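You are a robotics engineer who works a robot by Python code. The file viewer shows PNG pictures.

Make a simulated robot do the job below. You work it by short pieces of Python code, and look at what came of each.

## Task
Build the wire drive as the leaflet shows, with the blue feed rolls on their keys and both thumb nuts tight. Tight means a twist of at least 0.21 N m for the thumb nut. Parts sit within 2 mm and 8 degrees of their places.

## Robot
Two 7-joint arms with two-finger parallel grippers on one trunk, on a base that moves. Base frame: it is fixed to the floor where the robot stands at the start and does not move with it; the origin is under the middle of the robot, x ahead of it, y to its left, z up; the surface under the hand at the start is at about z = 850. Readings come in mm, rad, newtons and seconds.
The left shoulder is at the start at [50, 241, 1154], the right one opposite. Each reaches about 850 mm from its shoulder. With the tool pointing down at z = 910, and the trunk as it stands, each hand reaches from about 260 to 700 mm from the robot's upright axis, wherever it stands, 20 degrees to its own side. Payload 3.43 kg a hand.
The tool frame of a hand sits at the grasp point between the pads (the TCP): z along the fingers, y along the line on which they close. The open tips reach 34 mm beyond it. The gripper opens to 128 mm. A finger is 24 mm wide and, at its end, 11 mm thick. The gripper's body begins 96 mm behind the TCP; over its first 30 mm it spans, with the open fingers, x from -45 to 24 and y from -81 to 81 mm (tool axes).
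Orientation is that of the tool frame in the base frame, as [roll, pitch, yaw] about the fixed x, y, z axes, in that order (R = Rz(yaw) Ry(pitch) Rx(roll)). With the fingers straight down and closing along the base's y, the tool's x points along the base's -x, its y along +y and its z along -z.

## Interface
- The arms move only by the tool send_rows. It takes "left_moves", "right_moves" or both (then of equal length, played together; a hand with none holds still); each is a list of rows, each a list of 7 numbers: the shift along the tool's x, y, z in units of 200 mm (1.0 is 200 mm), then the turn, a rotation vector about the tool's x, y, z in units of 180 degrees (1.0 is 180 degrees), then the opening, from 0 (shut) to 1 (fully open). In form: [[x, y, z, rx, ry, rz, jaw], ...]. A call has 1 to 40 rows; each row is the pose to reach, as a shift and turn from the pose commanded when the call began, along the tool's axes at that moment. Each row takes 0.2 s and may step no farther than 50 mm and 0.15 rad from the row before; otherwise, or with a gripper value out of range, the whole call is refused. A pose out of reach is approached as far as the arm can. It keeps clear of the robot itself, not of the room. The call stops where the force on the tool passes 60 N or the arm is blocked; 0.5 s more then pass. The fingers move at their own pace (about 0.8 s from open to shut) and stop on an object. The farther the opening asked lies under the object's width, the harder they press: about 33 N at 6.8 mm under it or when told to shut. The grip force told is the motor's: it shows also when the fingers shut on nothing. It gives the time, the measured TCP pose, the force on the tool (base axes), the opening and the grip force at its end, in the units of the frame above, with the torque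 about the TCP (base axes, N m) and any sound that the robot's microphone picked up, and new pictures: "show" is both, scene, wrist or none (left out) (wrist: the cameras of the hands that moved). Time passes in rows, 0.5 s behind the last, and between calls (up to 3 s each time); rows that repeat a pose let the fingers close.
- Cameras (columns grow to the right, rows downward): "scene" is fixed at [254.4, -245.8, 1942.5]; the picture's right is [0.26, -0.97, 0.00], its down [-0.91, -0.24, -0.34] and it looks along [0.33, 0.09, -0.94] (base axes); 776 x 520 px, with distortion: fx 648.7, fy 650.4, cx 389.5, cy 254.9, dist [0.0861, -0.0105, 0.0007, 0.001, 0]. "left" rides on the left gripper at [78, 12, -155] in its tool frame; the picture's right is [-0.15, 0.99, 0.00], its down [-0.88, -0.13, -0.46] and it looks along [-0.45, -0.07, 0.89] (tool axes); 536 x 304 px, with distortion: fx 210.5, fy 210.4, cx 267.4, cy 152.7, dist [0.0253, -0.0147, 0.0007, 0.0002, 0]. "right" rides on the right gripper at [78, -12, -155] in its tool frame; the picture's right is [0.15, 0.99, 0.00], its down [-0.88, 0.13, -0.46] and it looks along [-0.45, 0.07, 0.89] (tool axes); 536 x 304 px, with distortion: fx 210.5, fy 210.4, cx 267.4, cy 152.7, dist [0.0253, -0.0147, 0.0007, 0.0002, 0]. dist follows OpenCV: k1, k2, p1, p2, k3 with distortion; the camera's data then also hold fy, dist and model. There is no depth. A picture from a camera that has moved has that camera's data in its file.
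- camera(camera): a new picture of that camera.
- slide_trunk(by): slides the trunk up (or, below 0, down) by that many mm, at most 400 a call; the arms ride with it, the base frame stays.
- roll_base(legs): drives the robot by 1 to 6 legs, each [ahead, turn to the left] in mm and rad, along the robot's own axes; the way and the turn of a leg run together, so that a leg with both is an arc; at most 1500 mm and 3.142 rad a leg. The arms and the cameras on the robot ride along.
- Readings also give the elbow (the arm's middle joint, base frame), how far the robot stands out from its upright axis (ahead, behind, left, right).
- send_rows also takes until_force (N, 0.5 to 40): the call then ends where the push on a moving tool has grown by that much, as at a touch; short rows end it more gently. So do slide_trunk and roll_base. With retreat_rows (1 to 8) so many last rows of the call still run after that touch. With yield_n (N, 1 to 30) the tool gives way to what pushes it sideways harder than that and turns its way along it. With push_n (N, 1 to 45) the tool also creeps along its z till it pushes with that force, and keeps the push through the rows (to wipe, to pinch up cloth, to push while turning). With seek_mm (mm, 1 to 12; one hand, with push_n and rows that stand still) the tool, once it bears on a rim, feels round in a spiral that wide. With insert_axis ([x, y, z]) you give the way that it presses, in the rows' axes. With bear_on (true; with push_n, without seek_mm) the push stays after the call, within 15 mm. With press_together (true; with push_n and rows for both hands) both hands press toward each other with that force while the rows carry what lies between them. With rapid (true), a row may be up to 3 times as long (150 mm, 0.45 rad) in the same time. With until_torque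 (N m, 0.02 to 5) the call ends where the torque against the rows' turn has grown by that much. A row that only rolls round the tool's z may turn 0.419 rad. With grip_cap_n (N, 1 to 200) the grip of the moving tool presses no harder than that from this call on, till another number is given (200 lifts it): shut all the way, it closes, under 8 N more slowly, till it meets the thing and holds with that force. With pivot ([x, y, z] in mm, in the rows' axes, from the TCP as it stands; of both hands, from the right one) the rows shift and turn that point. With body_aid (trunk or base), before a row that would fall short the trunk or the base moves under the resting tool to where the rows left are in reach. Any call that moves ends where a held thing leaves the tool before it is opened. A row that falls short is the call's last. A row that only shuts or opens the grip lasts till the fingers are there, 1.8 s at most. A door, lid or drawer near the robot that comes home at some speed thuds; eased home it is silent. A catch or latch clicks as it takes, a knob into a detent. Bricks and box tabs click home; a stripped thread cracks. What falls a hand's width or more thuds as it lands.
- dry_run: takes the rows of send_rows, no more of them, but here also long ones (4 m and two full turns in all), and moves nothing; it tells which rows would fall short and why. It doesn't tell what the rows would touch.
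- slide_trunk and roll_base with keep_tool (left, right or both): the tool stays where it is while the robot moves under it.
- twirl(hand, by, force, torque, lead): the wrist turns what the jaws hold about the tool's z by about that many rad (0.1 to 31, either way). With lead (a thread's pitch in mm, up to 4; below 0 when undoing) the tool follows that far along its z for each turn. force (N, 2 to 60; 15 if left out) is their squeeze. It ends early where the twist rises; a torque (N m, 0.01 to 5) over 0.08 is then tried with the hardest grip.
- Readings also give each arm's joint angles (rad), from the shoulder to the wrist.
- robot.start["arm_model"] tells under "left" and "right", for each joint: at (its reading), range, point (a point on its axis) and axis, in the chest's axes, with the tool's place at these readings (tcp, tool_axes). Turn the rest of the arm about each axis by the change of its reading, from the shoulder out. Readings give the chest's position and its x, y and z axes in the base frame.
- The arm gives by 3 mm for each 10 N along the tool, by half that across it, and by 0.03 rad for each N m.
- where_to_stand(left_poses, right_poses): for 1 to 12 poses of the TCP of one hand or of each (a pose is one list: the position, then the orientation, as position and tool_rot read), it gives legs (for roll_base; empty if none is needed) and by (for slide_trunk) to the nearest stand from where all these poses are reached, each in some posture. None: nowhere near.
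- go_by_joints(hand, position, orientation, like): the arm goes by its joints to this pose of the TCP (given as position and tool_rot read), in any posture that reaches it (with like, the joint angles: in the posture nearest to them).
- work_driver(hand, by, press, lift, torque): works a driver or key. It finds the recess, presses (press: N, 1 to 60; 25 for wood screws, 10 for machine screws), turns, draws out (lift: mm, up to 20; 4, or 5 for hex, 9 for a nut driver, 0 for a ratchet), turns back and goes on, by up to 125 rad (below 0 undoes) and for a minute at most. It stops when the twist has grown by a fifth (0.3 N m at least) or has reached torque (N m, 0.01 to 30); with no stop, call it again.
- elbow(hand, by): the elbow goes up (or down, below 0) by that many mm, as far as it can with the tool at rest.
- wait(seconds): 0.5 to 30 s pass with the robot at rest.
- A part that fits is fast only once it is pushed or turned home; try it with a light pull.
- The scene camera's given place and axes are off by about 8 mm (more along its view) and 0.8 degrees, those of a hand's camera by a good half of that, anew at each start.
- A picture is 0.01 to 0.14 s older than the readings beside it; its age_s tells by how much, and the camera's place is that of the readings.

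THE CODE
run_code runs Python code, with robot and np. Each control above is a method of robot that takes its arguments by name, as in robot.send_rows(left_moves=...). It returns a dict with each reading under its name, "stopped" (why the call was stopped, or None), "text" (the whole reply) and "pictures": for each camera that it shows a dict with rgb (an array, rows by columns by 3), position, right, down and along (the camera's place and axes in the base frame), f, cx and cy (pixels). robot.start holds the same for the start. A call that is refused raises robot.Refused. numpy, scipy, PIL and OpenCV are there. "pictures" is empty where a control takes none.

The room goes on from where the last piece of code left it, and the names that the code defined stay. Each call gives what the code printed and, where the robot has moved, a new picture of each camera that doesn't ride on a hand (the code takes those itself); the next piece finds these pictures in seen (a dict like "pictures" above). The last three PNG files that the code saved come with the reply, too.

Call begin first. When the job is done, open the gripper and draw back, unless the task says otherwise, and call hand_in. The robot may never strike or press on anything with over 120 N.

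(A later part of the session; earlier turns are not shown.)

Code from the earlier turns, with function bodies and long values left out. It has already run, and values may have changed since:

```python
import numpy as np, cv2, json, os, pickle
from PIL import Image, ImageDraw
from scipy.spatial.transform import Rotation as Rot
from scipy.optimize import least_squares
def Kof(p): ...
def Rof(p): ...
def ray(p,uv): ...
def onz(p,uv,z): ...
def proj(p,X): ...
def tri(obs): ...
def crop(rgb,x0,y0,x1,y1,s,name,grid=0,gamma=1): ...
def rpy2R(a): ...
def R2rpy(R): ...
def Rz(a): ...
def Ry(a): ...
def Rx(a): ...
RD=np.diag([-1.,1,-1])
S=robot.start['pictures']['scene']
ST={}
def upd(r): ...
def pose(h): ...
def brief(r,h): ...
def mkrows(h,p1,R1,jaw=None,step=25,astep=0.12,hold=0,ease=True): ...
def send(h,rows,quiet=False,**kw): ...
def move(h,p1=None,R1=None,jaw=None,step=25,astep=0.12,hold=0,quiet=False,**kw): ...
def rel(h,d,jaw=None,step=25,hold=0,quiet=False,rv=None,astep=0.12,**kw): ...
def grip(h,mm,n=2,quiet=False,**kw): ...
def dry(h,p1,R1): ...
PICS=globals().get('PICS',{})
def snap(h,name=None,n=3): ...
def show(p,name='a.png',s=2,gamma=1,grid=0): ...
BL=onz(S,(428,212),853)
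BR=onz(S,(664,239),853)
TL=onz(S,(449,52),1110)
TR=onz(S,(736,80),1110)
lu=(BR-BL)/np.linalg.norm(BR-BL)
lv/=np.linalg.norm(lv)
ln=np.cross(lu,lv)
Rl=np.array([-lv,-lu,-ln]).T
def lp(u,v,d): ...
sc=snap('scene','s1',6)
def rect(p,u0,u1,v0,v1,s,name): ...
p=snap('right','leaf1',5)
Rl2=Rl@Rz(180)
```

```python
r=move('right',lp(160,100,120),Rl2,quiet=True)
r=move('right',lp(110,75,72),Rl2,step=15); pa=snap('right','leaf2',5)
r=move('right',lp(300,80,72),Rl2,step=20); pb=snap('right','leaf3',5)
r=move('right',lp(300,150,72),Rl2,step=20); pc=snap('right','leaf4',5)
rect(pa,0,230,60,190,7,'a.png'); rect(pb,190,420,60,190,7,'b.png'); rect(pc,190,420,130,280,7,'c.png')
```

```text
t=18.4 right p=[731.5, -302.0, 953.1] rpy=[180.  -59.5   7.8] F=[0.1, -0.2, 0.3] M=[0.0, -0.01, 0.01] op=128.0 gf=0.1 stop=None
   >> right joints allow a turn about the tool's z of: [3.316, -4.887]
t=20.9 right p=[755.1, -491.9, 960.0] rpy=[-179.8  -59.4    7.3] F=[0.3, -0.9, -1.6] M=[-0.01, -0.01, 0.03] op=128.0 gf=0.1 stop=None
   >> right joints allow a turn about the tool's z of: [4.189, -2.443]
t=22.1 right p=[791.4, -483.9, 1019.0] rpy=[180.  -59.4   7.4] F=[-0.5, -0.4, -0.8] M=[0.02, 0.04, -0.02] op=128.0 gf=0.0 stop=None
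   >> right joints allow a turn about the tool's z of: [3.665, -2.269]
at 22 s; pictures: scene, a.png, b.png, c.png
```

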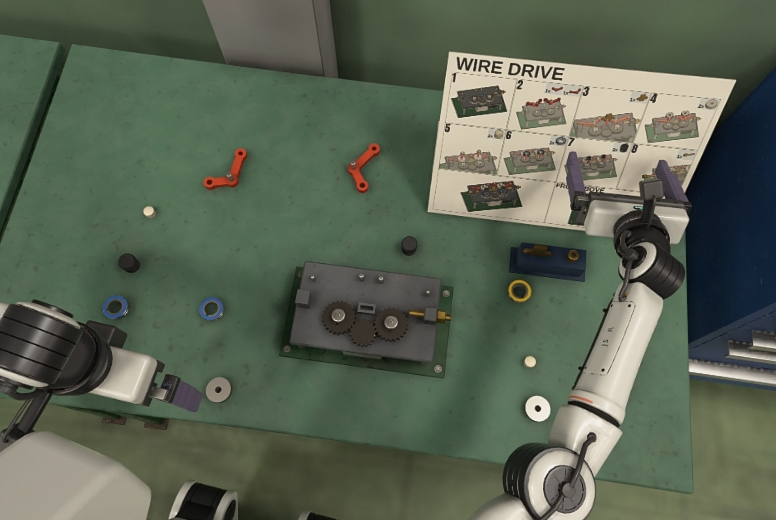

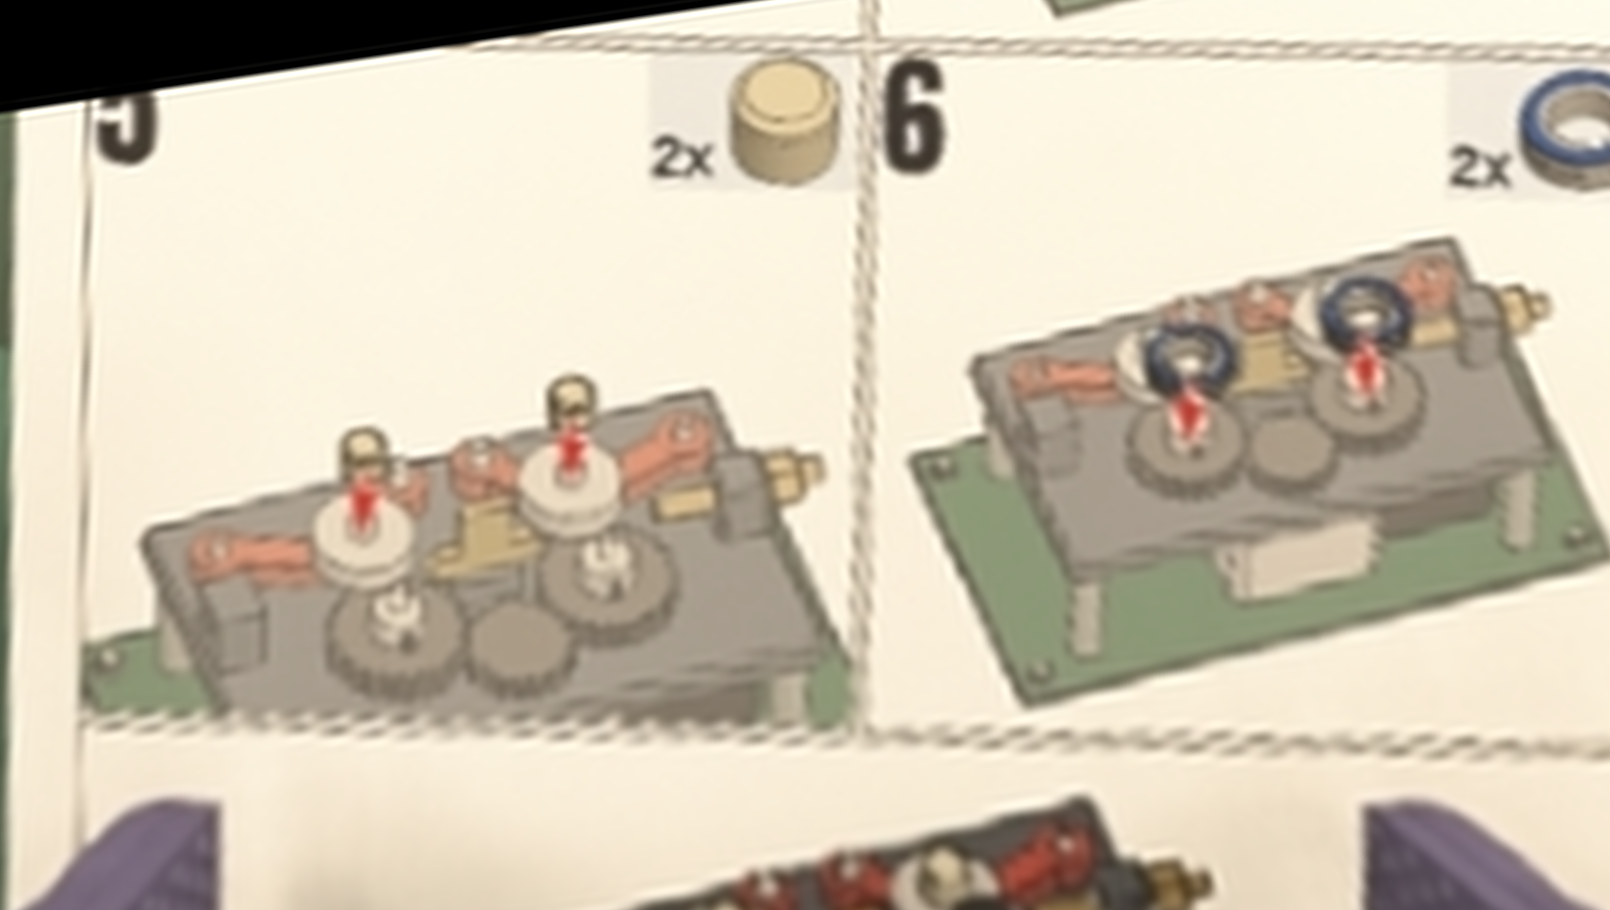

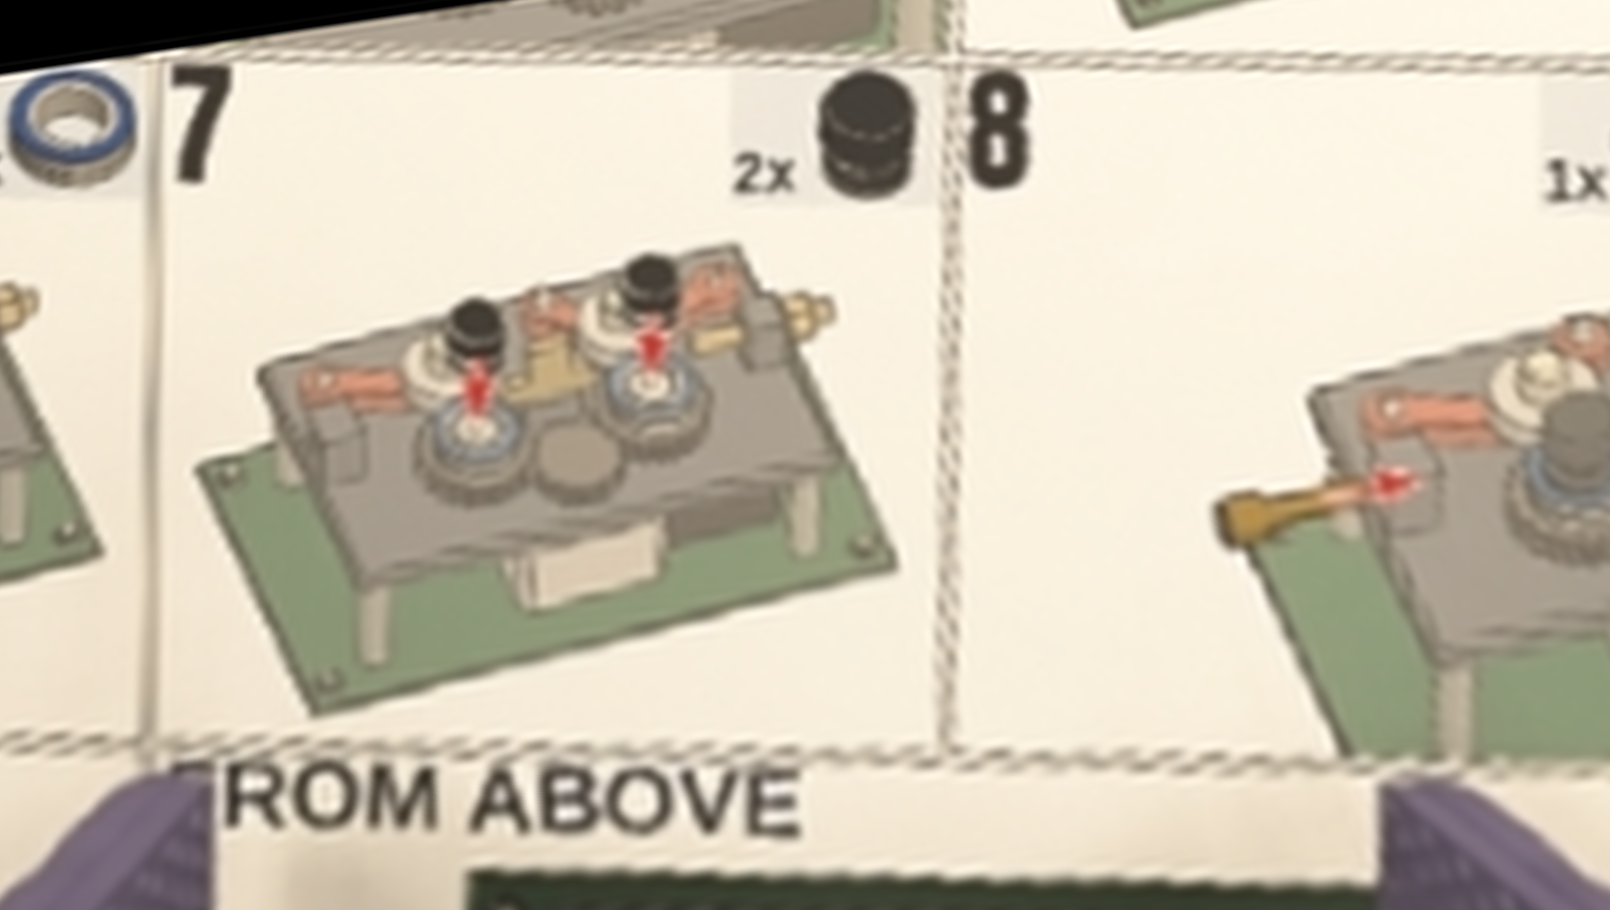

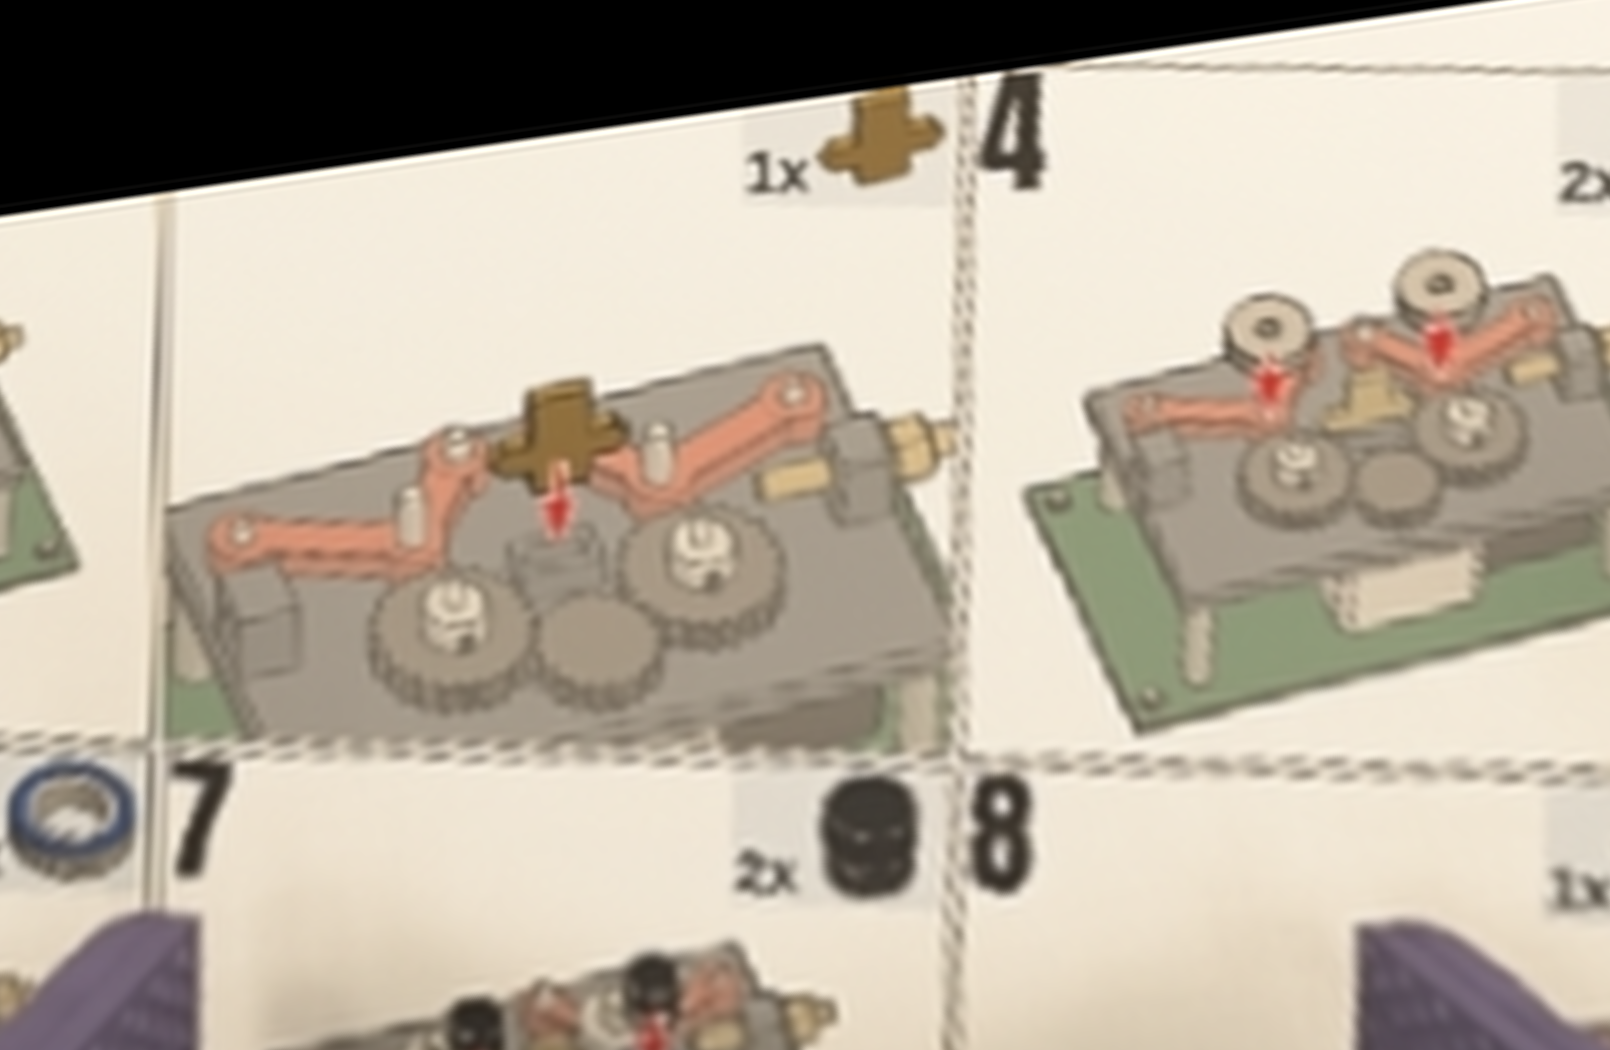

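```python
r=move('right',lp(300,150,160),Rl2,step=20); pd=snap('right','leaf5',5)
def uvof(p,x,y,u0,v1,s): return proj(p,BL+(u0+x/s)*lu+(v1-y/s)*lv)
X,e=tri([(pb,uvof(pb,955,60,190,190,7)),(pc,uvof(pc,958,768,190,280,7))]); print(X,e,(X-BL)@np.array([lu,lv,ln]).T)
X,e=tri([(pa,uvof(pa,868,48,0,190,7)),(PICS['leaf1'],uvof(PICS['leaf1'],482,463,0,290,4))]); print(X,e,(X-BL)@np.array([lu,lv,ln]).T)
r=move('right',lp(290,40,160),Rl2,step=20); pe=snap('right','leaf6',5)
show(pe,'a.png',3)
rect(pe,200,450,-20,100,6,'b.png')
```

```text
t=23.5 right p=[716.5, -496.4, 1064.3] rpy=[179.6 -59.5   7.8] F=[0.0, 0.0, -1.3] M=[0.03, -0.01, 0.01] op=128.0 gf=0.1 stop=None
   >> right joints allow a turn about the tool's z of: [3.316, -2.793]
[ 843.41 -500.19 1022.57] [0.02 0.02] [321.3  178.3   31.56]
[ 820.01 -302.79 1019.22] [4.4  3.48] [122.55 176.93  27.3 ]
t=25.1 right p=[658.6, -492.7, 967.3] rpy=[179.6 -59.5   7.8] F=[-0.7, -0.5, -0.5] M=[-0.03, 0.01, 0.02] op=128.0 gf=0.1 stop=None
   >> right joints allow a turn about the tool's z of: [3.142, -2.967]
at 25 s; pictures: scene, a.png, b.png
```

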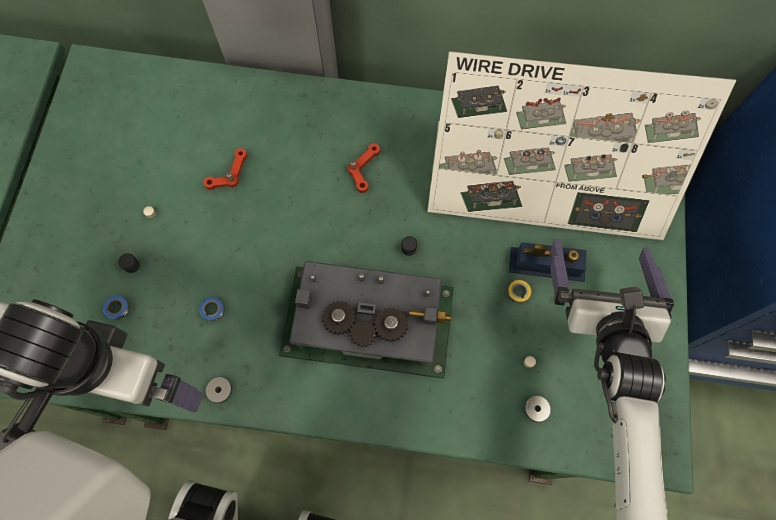

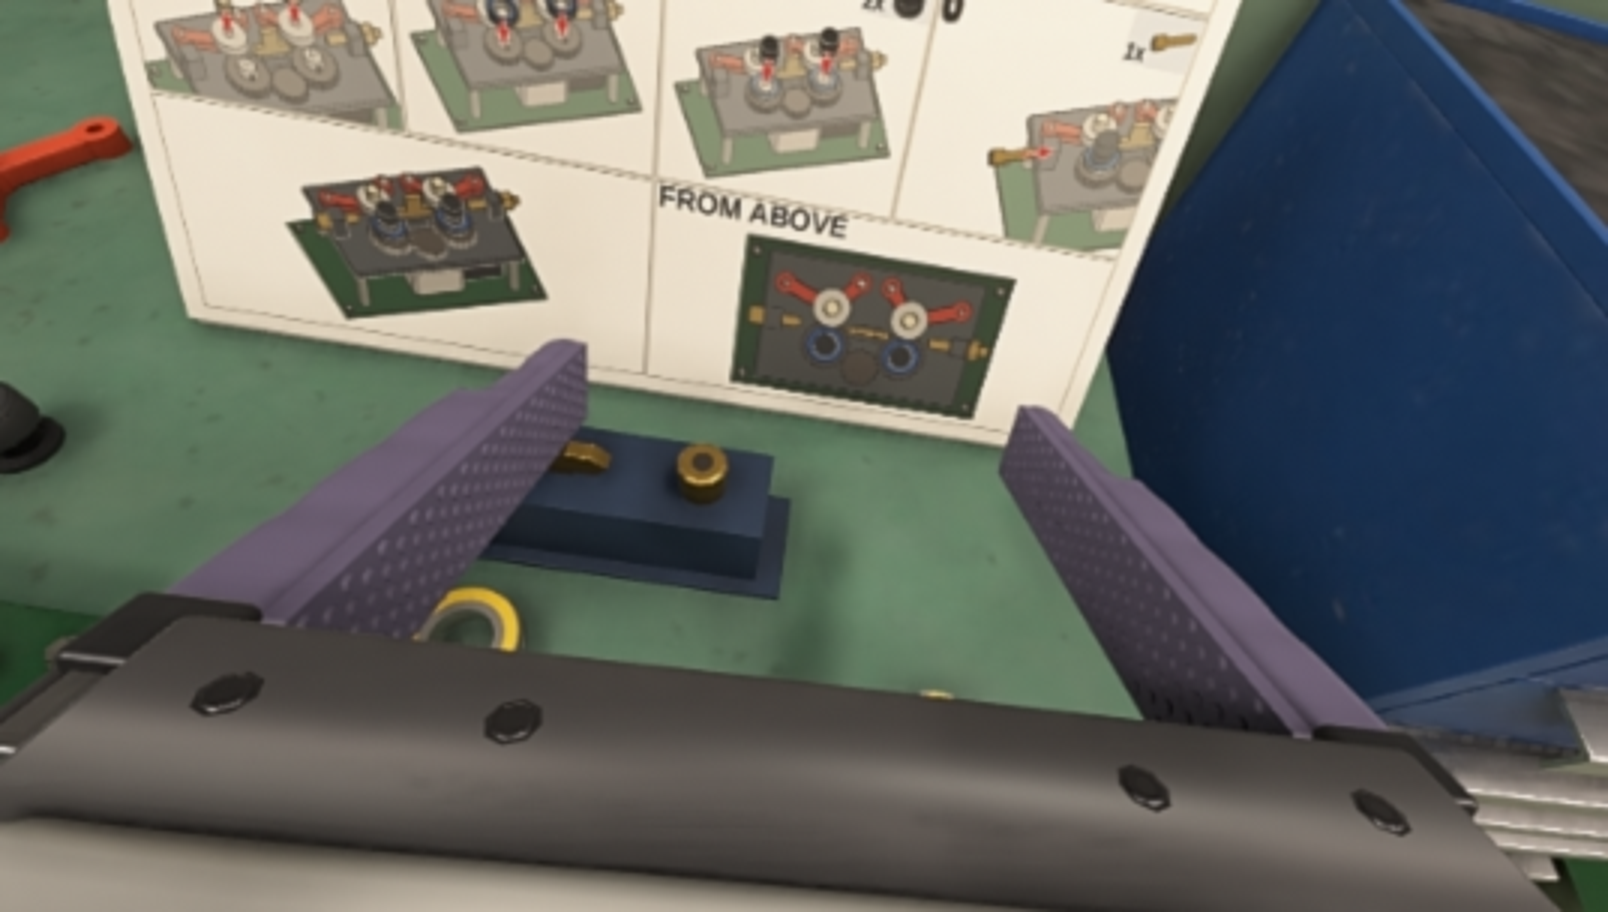

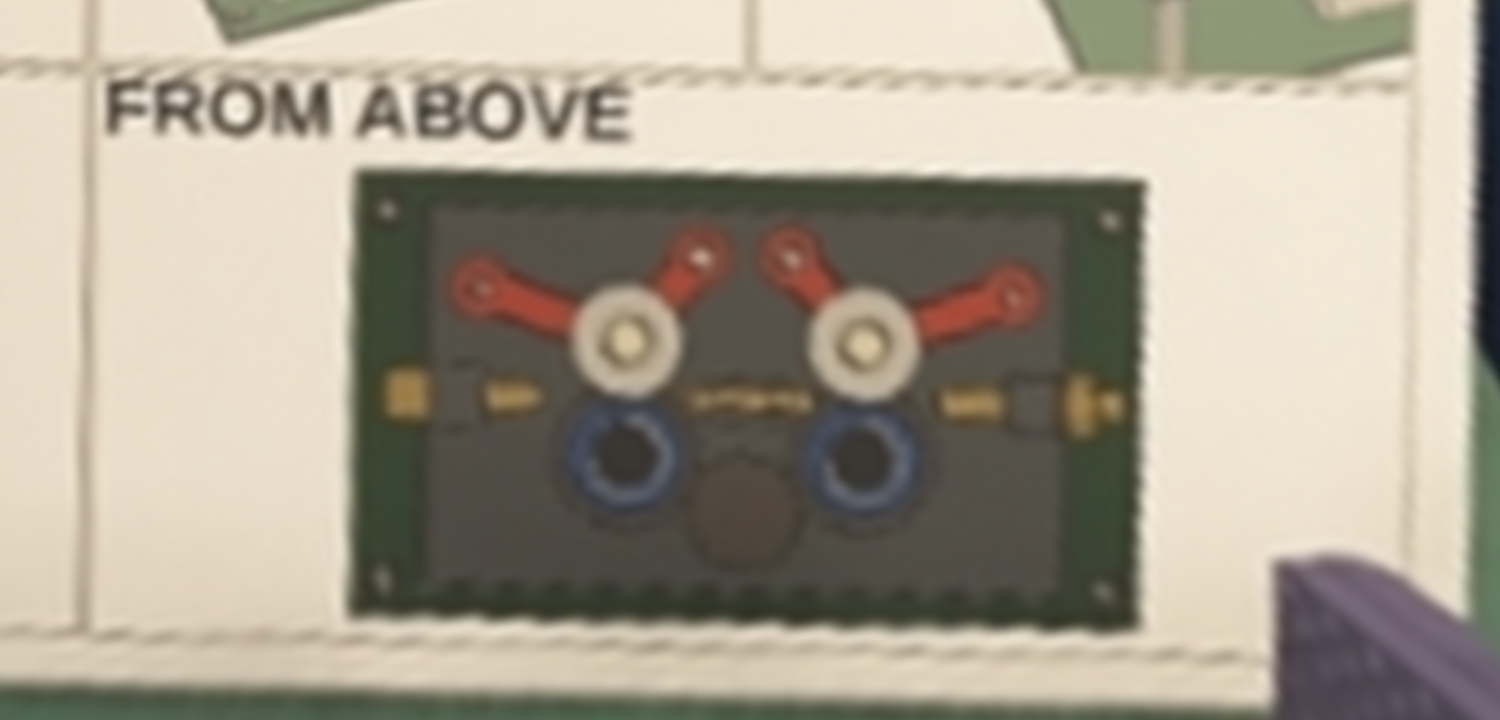

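```python
for n,p in PICS.items():
    if 'tcp' in p:
        print(n,p['R'].T@(p['position']-p['tcp']), np.degrees(Rot.from_matrix(p['R'].T@Rof(p)).as_rotvec()))
r=move('right',[600,-420,1100],Rl2,quiet=True)
def RY(yaw,tilt=0):
    # tool down; yaw = heading (deg) of the tool's x axis (the side where the camera is)
    return Rz(yaw)@np.diag([1.,-1,-1])@Ry(tilt)
r=move('right',[520,-300,1080],RY(0))
print(ST['right_joint angles'])
r=move('right',[480,-140,1040],RY(0))
p=snap('right','b0',4); show(p,'a.png',3)
```

```text
leaf1 [  76.33  -13.78 -154.77] [-22.3  -19.23  79.92]
leaf2 [  78.16  -10.32 -155.88] [-22.38 -19.2   80.08]
leaf3 [  78.25  -11.98 -154.71] [-22.45 -19.2   79.86]
leaf4 [  77.74  -11.09 -155.24] [-22.3  -19.2   80.09]
leaf5 [  78.49  -10.16 -155.78] [-22.39 -19.25  79.95]
leaf6 [  78.21   -9.96 -153.88] [-22.23 -19.34  79.87]
t=29.1 right p=[517.4, -299.6, 1080.1] rpy=[179.9   0.2   0.2] F=[-0.3, 0.2, 0.9] M=[0.01, 0.01, -0.01] op=128.0 gf=0.0 stop=None
   >> right joints allow a turn about the tool's z of: [2.443, -3.491]
[1.847, 0.785, -1.492, 1.365, -1.428, 1.881, 0.607]
t=31.0 right p=[481.7, -138.9, 1040.4] rpy=[179.7  -0.1   0. ] F=[-0.3, 0.3, 0.5] M=[-0.04, 0.01, -0.02] op=128.0 gf=0.1 stop=None
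   >> right joints allow a turn about the tool's z of: [1.92, -4.014]
at 31 s; pictures: scene, a.png
```

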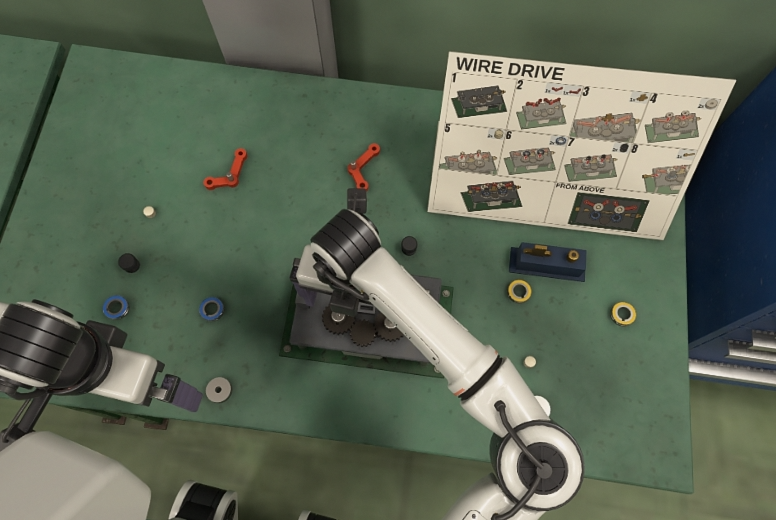

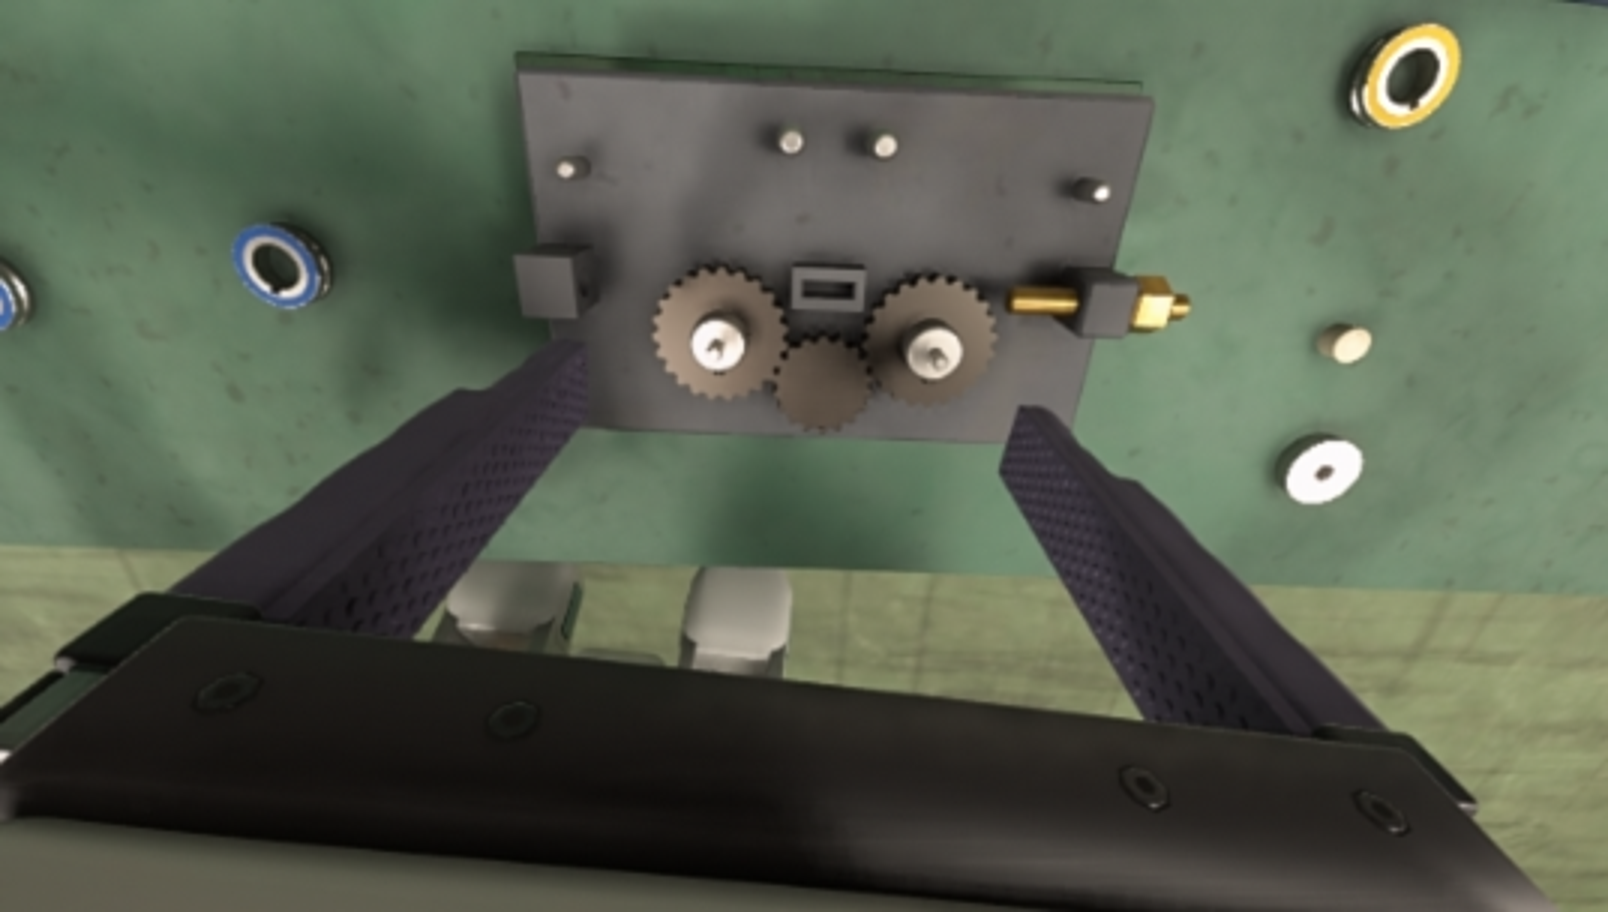

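```python
LOG=[]
def logp(h):
    p=robot.camera(camera=h)['pictures'][h]
    P,R=pose(h); LOG.append((h,P,R,np.array(p['position']),Rof(p)))
C=np.array([505,-138,0.])
views=[(45,1030,20),(85,1030,20),(0,1030,50),(-45,1030,20),(-90,1030,20),(-135,1030,20),(-180,1030,20),(-180,1030,60)]
for i,(yaw,z,back) in enumerate(views):
    R=RY(yaw); P=C-R[:,0]*back; P[2]=z
    r=move('right',P,R,quiet=True,hold=1); logp('right')
    snap('right',f'b{i+1}',4); print(yaw,ST['right_position'],ST['right_joint angles'],ST['right_ft_force'])
def mosaic(ims,cols,name):
    w=max(i.width for i in ims);h=max(i.height for i in ims)
    M=Image.new('RGB',(w*cols,h*((len(ims)+cols-1)//cols)))
    for k,i in enumerate(ims): M.paste(i,((k%cols)*w,(k//cols)*h))
    M.save(name)
mosaic([Image.fromarray(PICS[f'b{i}']['rgb']) for i in range(9)],3,'a.png')
```

```text
45 [489.9, -153.5, 1029.4] [1.775, 0.574, -1.525, 1.564, -1.398, 1.726, 0.22] [-0.9, -0.3, 0.3]
85 [505.0, -157.5, 1030.3] [1.744, 0.555, -1.489, 1.497, -1.431, 1.752, -0.52] [0.3, 0.3, 0.1]
0 [454.4, -136.8, 1028.9] [1.808, 0.597, -1.546, 1.712, -1.353, 1.695, 1.138] [0.3, 0.5, 0.7]
-45 [489.9, -124.5, 1029.3] [1.848, 0.496, -1.625, 1.525, -1.33, 1.665, 1.817] [0.5, -0.8, -0.2]
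-90 [505.1, -119.0, 1032.3] [1.873, 0.452, -1.669, 1.447, -1.306, 1.637, 2.562] [0.7, -0.8, 0.1]
-135 [518.9, -123.5, 1028.8] [2.323, 0.19, -2.473, 1.382, -0.634, 1.204, 3.007] [0.9, 0.3, 0.7]
-180 [521.8, -126.3, 1030.2] [2.353, 0.148, -2.546, 1.368, -0.545, 1.182, 3.021] [-0.3, -0.3, -0.3]
-180 [524.6, -127.5, 1030.8] [2.342, 0.152, -2.545, 1.349, -0.538, 1.197, 3.016] [0.0, 0.5, 0.3]
at 44 s; pictures: scene, a.png
```

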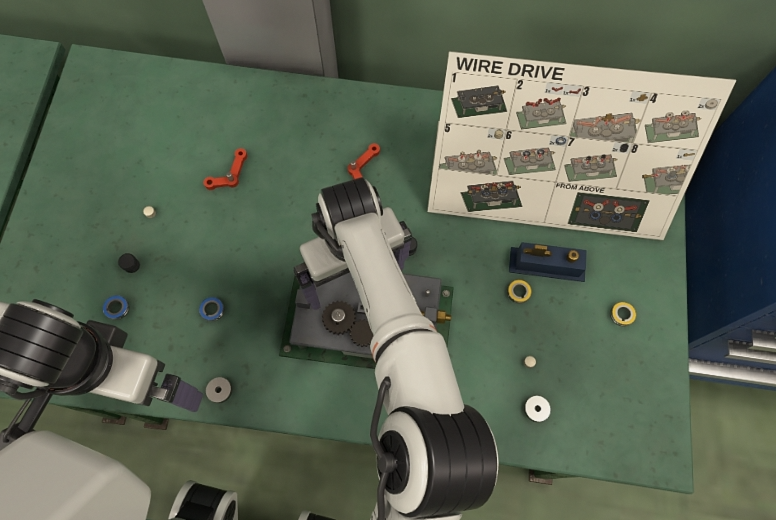

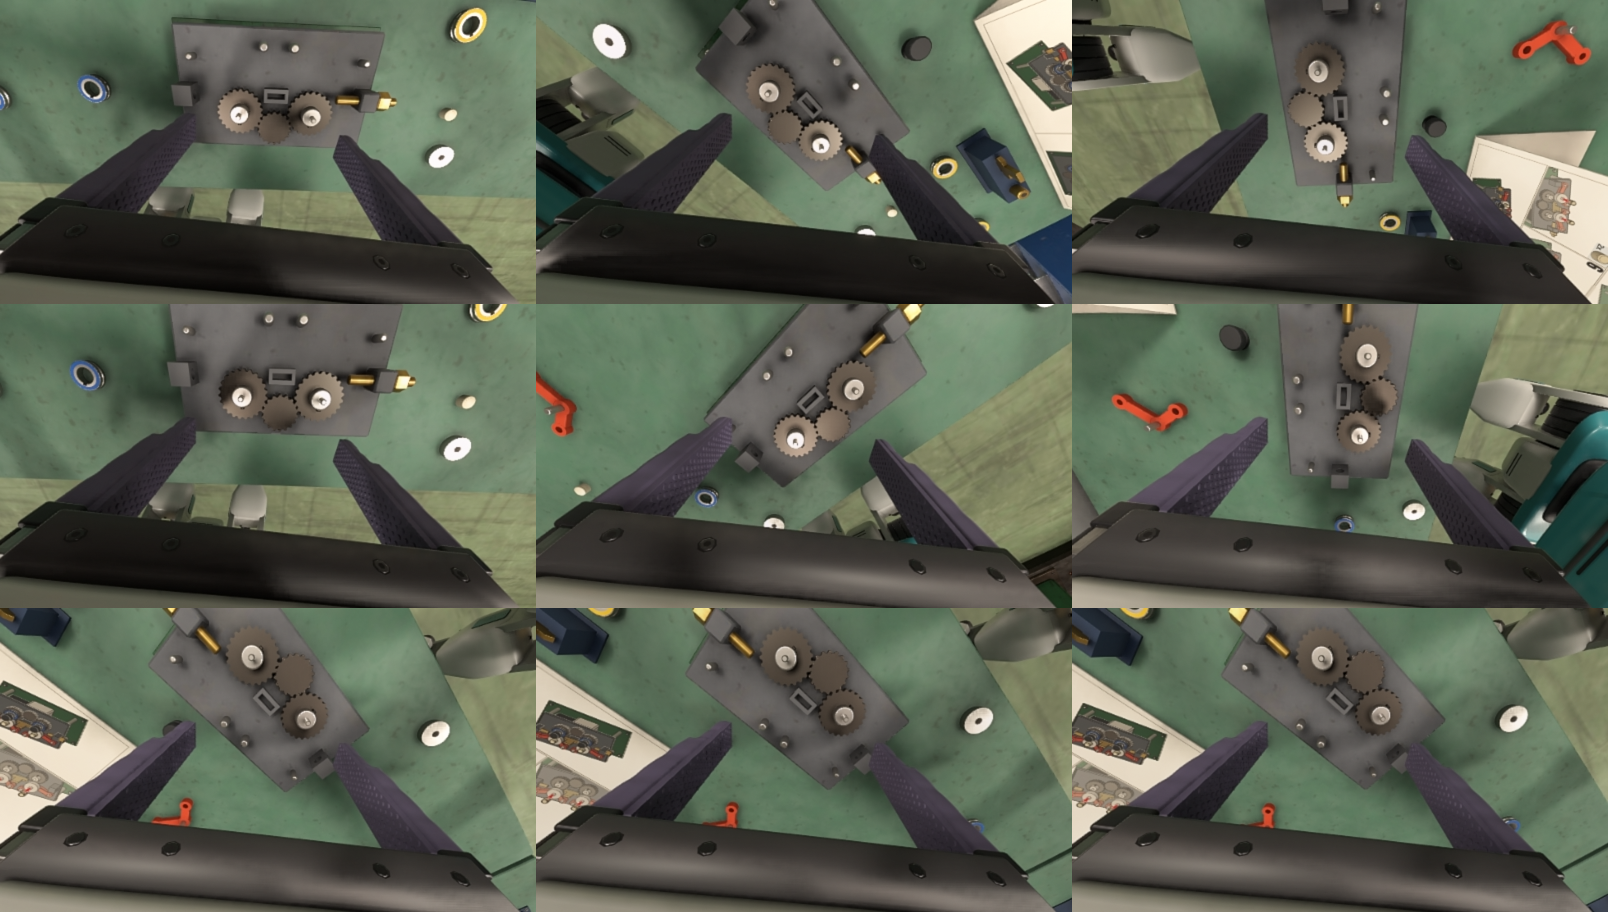

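```python
r=move('right',[500,-120,1035],RY(-90),hold=1); logp('right')
r=move('right',[490,-138,1035],RY(0),hold=1); logp('right')
for h,P,R,c,Rc in LOG: print(R.T@(c-P))
crop(PICS['b0']['rgb'],160,10,410,160,6,'a.png',grid=10,gamma=0.8)
crop(PICS['b5']['rgb'],190,0,360,195,6,'b.png',grid=10,gamma=0.8)
crop(PICS['b2']['rgb'],190,0,360,215,6,'c.png',grid=10,gamma=0.8)
```

```text
t=46.1 right p=[498.4, -119.1, 1034.8] rpy=[-179.9   -0.3  -90. ] F=[0.6, 0.6, 0.5] M=[0.02, 0.03, -0.03] op=128.0 gf=0.0 stop=None
   >> right joints allow a turn about the tool's z of: [0.698, -5.585]
t=49.3 right p=[490.4, -137.3, 1034.1] rpy=[-179.9    0.1    0.3] F=[0.1, -0.2, -0.3] M=[-0.01, 0.02, 0.02] op=128.0 gf=0.0 stop=None
   >> right joints allow a turn about the tool's z of: [2.269, -4.014]
[  79.23  -10.18 -154.95]
[  77.05  -10.76 -154.94]
[  77.96   -9.32 -156.28]
[  78.2   -11.17 -156.77]
[  78.    -12.18 -154.64]
[  78.64  -11.86 -154.85]
[  76.73  -13.5  -155.83]
[  78.77  -11.04 -154.5 ]
[  77.88  -12.32 -155.48]
[  78.2   -10.76 -155.56]
at 49 s; pictures: scene, a.png, b.png, c.png
```

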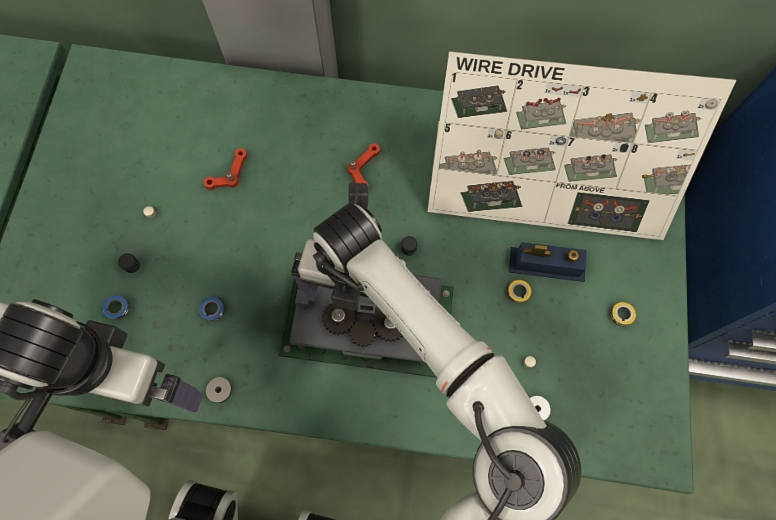

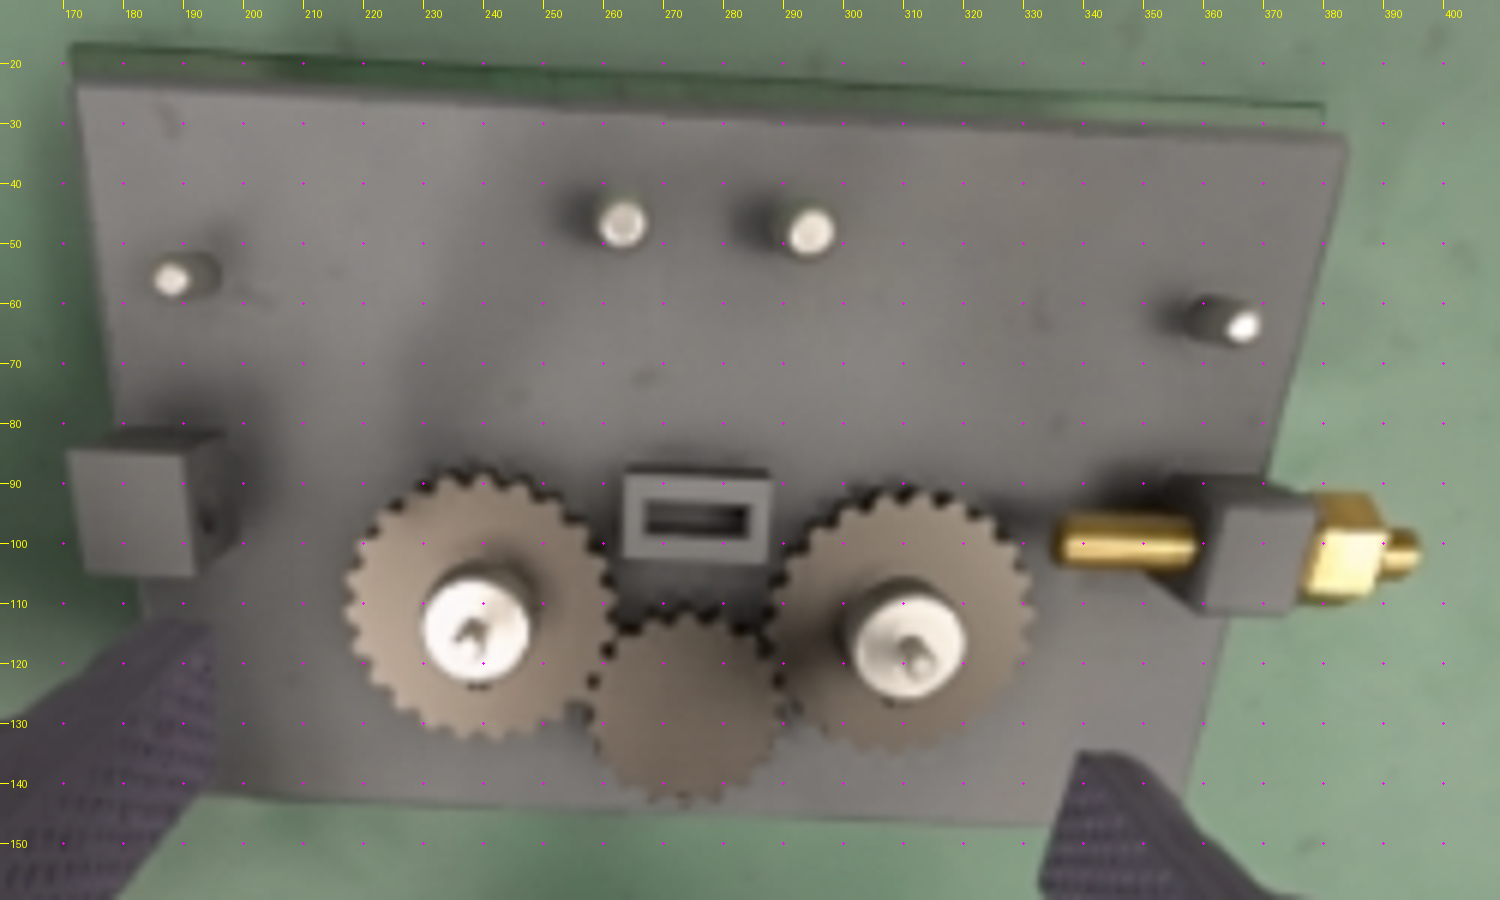

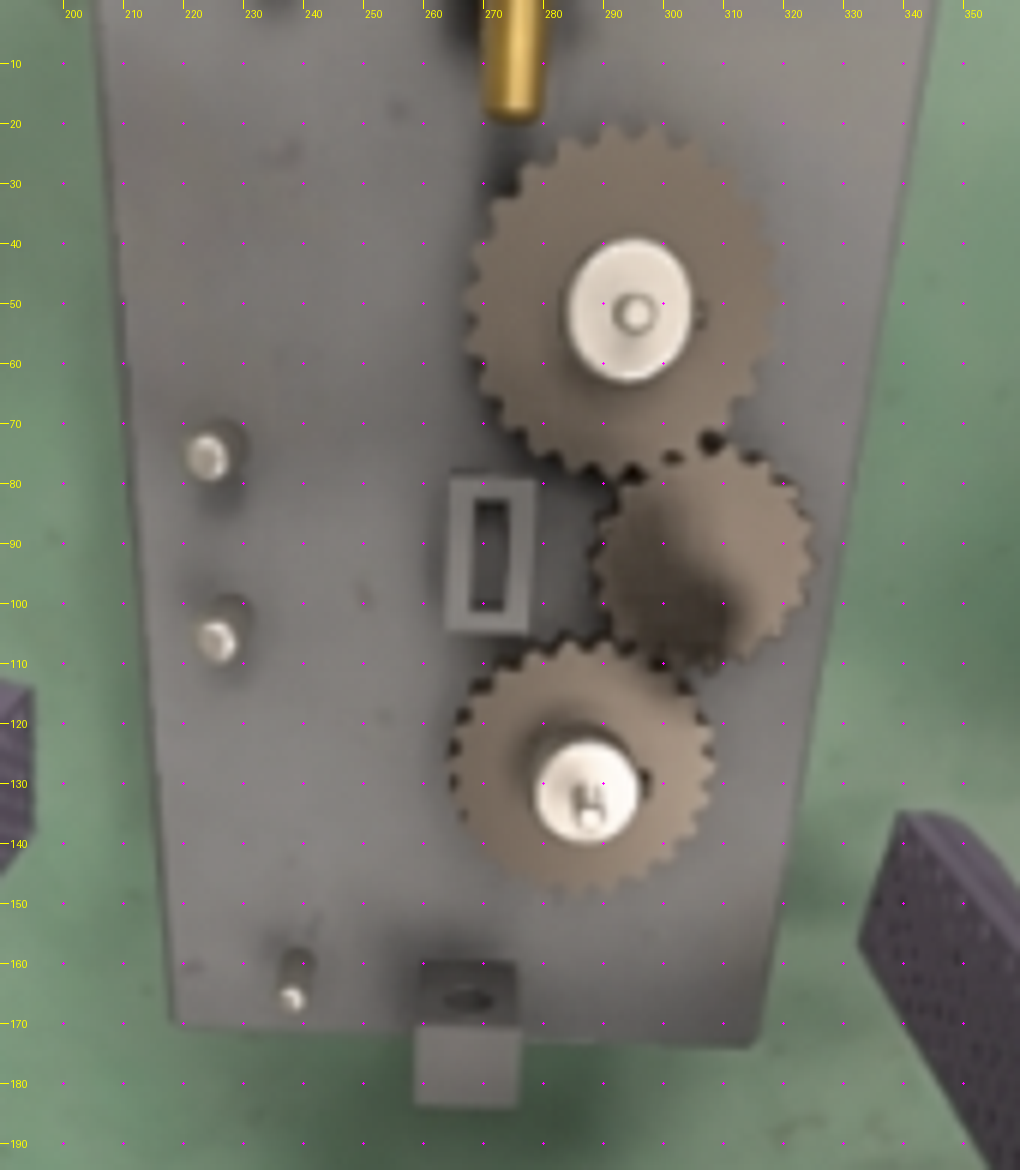

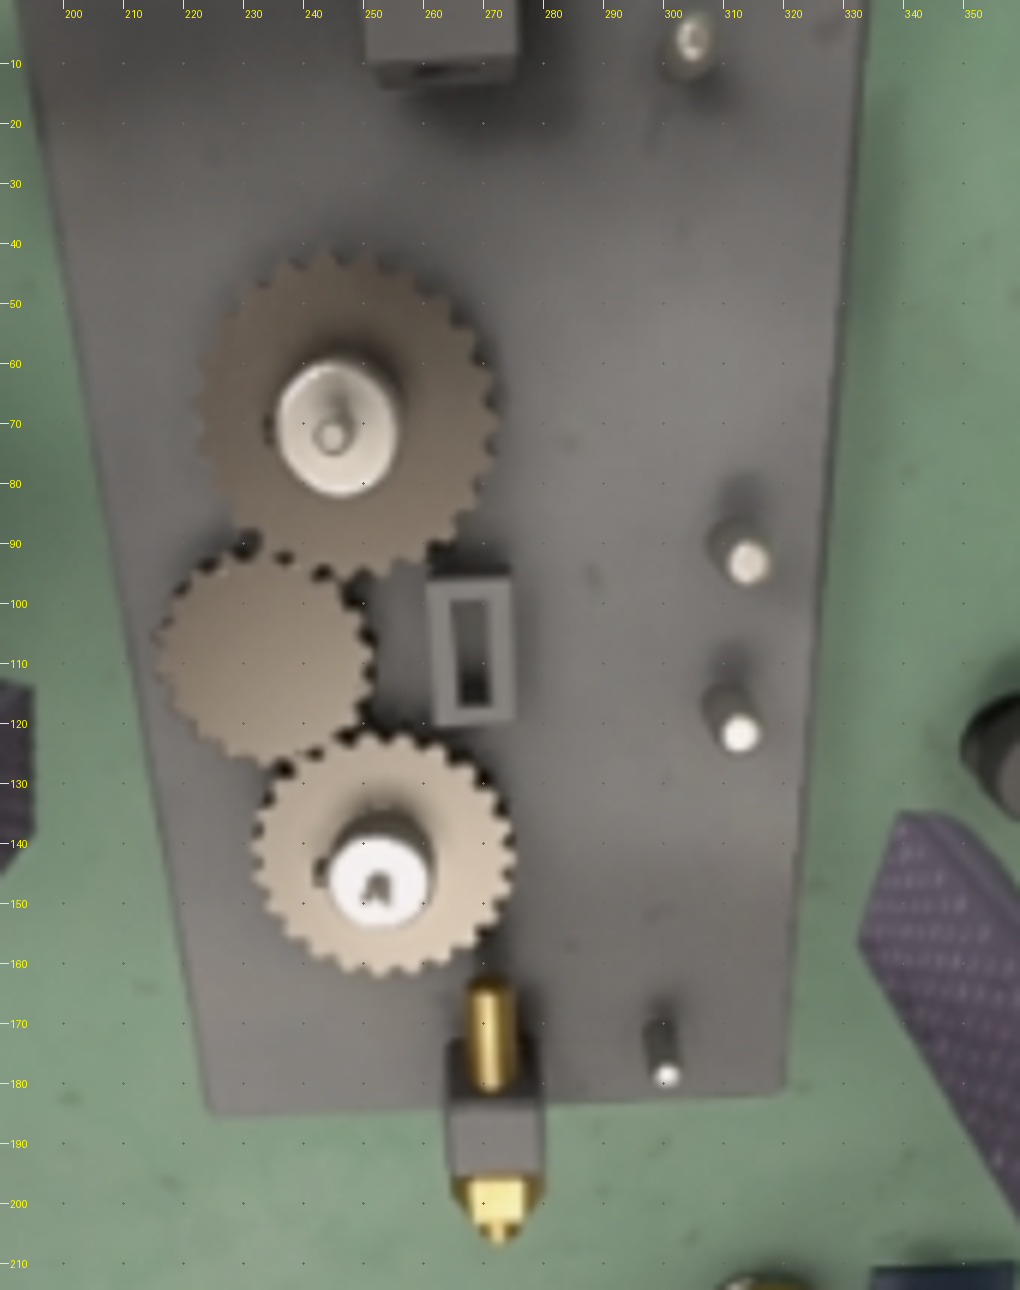

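```python
lib3=r'''
OFF={'right':np.array([78.,-11.5,-155.]),'left':np.array([78.,11.5,-155.])}
def _mount(sgn):
    a=np.arctan2(0.1454,0.9894)*sgn; t=np.arcsin(0.4564)
    right=np.array([np.sin(a),np.cos(a),0]); h=np.array([-np.cos(a),np.sin(a),0])
    along=h*np.sin(t)+np.array([0,0,1])*np.cos(t); down=np.cross(along,right)
    return np.array([right,down,along]).T
MNT={'right':_mount(1),'left':_mount(-1)}
CAL=globals().get('CAL',{'right':np.zeros(6),'left':np.zeros(6),'scene':np.zeros(6)})
def toolof(p,h=None):
    h=h or p['hand']; R=Rof(p)@MNT[h].T
    return np.array(p['position'])-R@OFF[h],R
def cal(p,c=None):
    h=p.get('hand','scene'); c=CAL[h] if c is None else c
    R=Rof(p); q=dict(p); q['position']=np.array(p['position'])+R@c[:3]
    R2=R@Rot.from_rotvec(np.radians(c[3:6])).as_matrix(); q['right'],q['down'],q['along']=R2.T
    return q
def cc(x0,y0,s): return lambda X,Y:(x0+X/s-.5,y0+Y/s-.5)
'''
open('lib3.py','w').write(lib3); exec(lib3)
for h,P,R,c,Rc in LOG: print(np.degrees(Rot.from_matrix(R.T@Rc@MNT['right'].T).as_rotvec()),end=' ')
f0=cc(160,10,6);f5=cc(190,0,6)
O={'b0':dict(sL=f0(476,629),sR=f0(908,646),pIL=f0(622,224),pIR=f0(811,232),pOL=f0(171,279),pOR=f0(1243,326),slot=f0(696,519),cFL=f0(76,86),cFR=f0(1349,143),bFL=f0(67,450),bFR=f0(185,453),bNR=f0(196,577),bNL=f0(85,573)),
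'b5':dict(sR=f5(630,309),sL=f5(587,791),pIR=f5(207,457),pIL=f5(216,640),pOL=f5(292,998),slot=f5(490,555),cFL=f5(171,1025),bFR=f5(415,1025),bNR=f5(522,1028),bNL=f5(518,1108),bFL=f5(415,1105)),
'b2':dict(sL=f5(337,428),sR=f5(378,882),pIL=f5(747,562),pIR=f5(740,734),pOL=f5(692,38),pOR=f5(667,1075),slot=f5(471,653),cFR=f5(787,1093))}
names=sorted({k for v in O.values() for k in v})
X0={n:tri([(PICS[v],O[v][n]) for v in O if n in O[v]]) for n in names}
print()
for n in names: print(n,X0[n])
def res(x):
    c=x[:6]; X=dict(zip(names,x[6:].reshape(-1,3))); r=[]
    for v in O:
        q=cal(PICS[v],c)
        for n,uv in O[v].items(): r+=list((proj(q,X[n])-uv)/0.3)
    return np.r_[r,c[:3]/3,c[3:]/0.4]
s=least_squares(res,np.r_[np.zeros(6),np.concatenate([X0[n][0] for n in names])])
print(s.x[:6],np.std(s.fun)*0.3,np.sqrt(np.diag(np.linalg.inv(s.jac.T@s.jac)))[:9])
F=dict(zip(names,s.x[6:].reshape(-1,3)))
for n in names: print(n,F[n])
CAL['right']=s.x[:6]
```

```text
[ 0.07  0.04 -0.07] [0.03 0.05 0.02] [0.   0.08 0.1 ] [-0.09  0.01  0.02] [-0.15  0.05 -0.07] [ 0.02  0.04 -0.08] [0.05 0.09 0.09] [ 0.02  0.06 -0.02] [-0.03  0.09 -0.01] [ 0.04 -0.02  0.12] 
bFL (array([504.3 , -31.32, 954.35]), array([0.36, 0.29]))
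bFR (array([507.05, -52.45, 954.8 ]), array([0.37, 0.31]))
bNL (array([481.07, -32.21, 951.86]), array([0.41, 0.35]))
bNR (array([483.55, -53.12, 951.71]), array([0.25, 0.22]))
cFL (array([562.99, -26.86, 928.54]), array([0.52, 0.38]))
cFR (array([ 587.45, -251.72,  932.1 ]), array([0.65, 0.48]))
pIL (array([ 556.08, -125.62,  940.68]), array([0.51, 0.22, 0.41]))
pIR (array([ 559.78, -159.29,  940.89]), array([0.57, 0.35, 0.55]))
pOL (array([534.69, -44.87, 938.04]), array([0.66, 0.07, 0.68]))
pOR (array([ 555.51, -238.97,  945.09]), array([0.14, 0.11]))
sL (array([ 478.52, -106.11,  942.29]), array([0.2 , 0.19, 0.29]))
sR (array([ 488.31, -194.69,  943.78]), array([0.59, 0.4 , 0.33]))
slot (array([ 505.11, -148.06,  932.22]), array([0.33, 0.23, 0.25]))
[ 0.78 -0.98 -0.06  0.54 -0.24  0.03] 0.22476989843227094 [1.31 1.77 2.72 0.25 0.29 0.37 0.9  3.07 7.46]
bFL [504.4  -24.23 938.13]
bFR [507.34 -46.92 939.14]
bNL [479.76 -25.24 935.55]
bNR [482.43 -47.63 935.86]
cFL [566.99 -18.62 909.28]
cFR [ 592.52 -260.34  912.17]
pIL [ 559.06 -124.87  925.44]
pIR [ 562.9  -160.5   925.41]
pOL [536.71 -38.91 921.24]
pOR [ 558.31 -245.65  927.71]
sL [ 477.04 -104.09  926.73]
sR [ 487.09 -197.91  927.79]
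slot [ 505.1  -148.51  915.86]
at 49 s; pictures: none, as the robot has not moved
```

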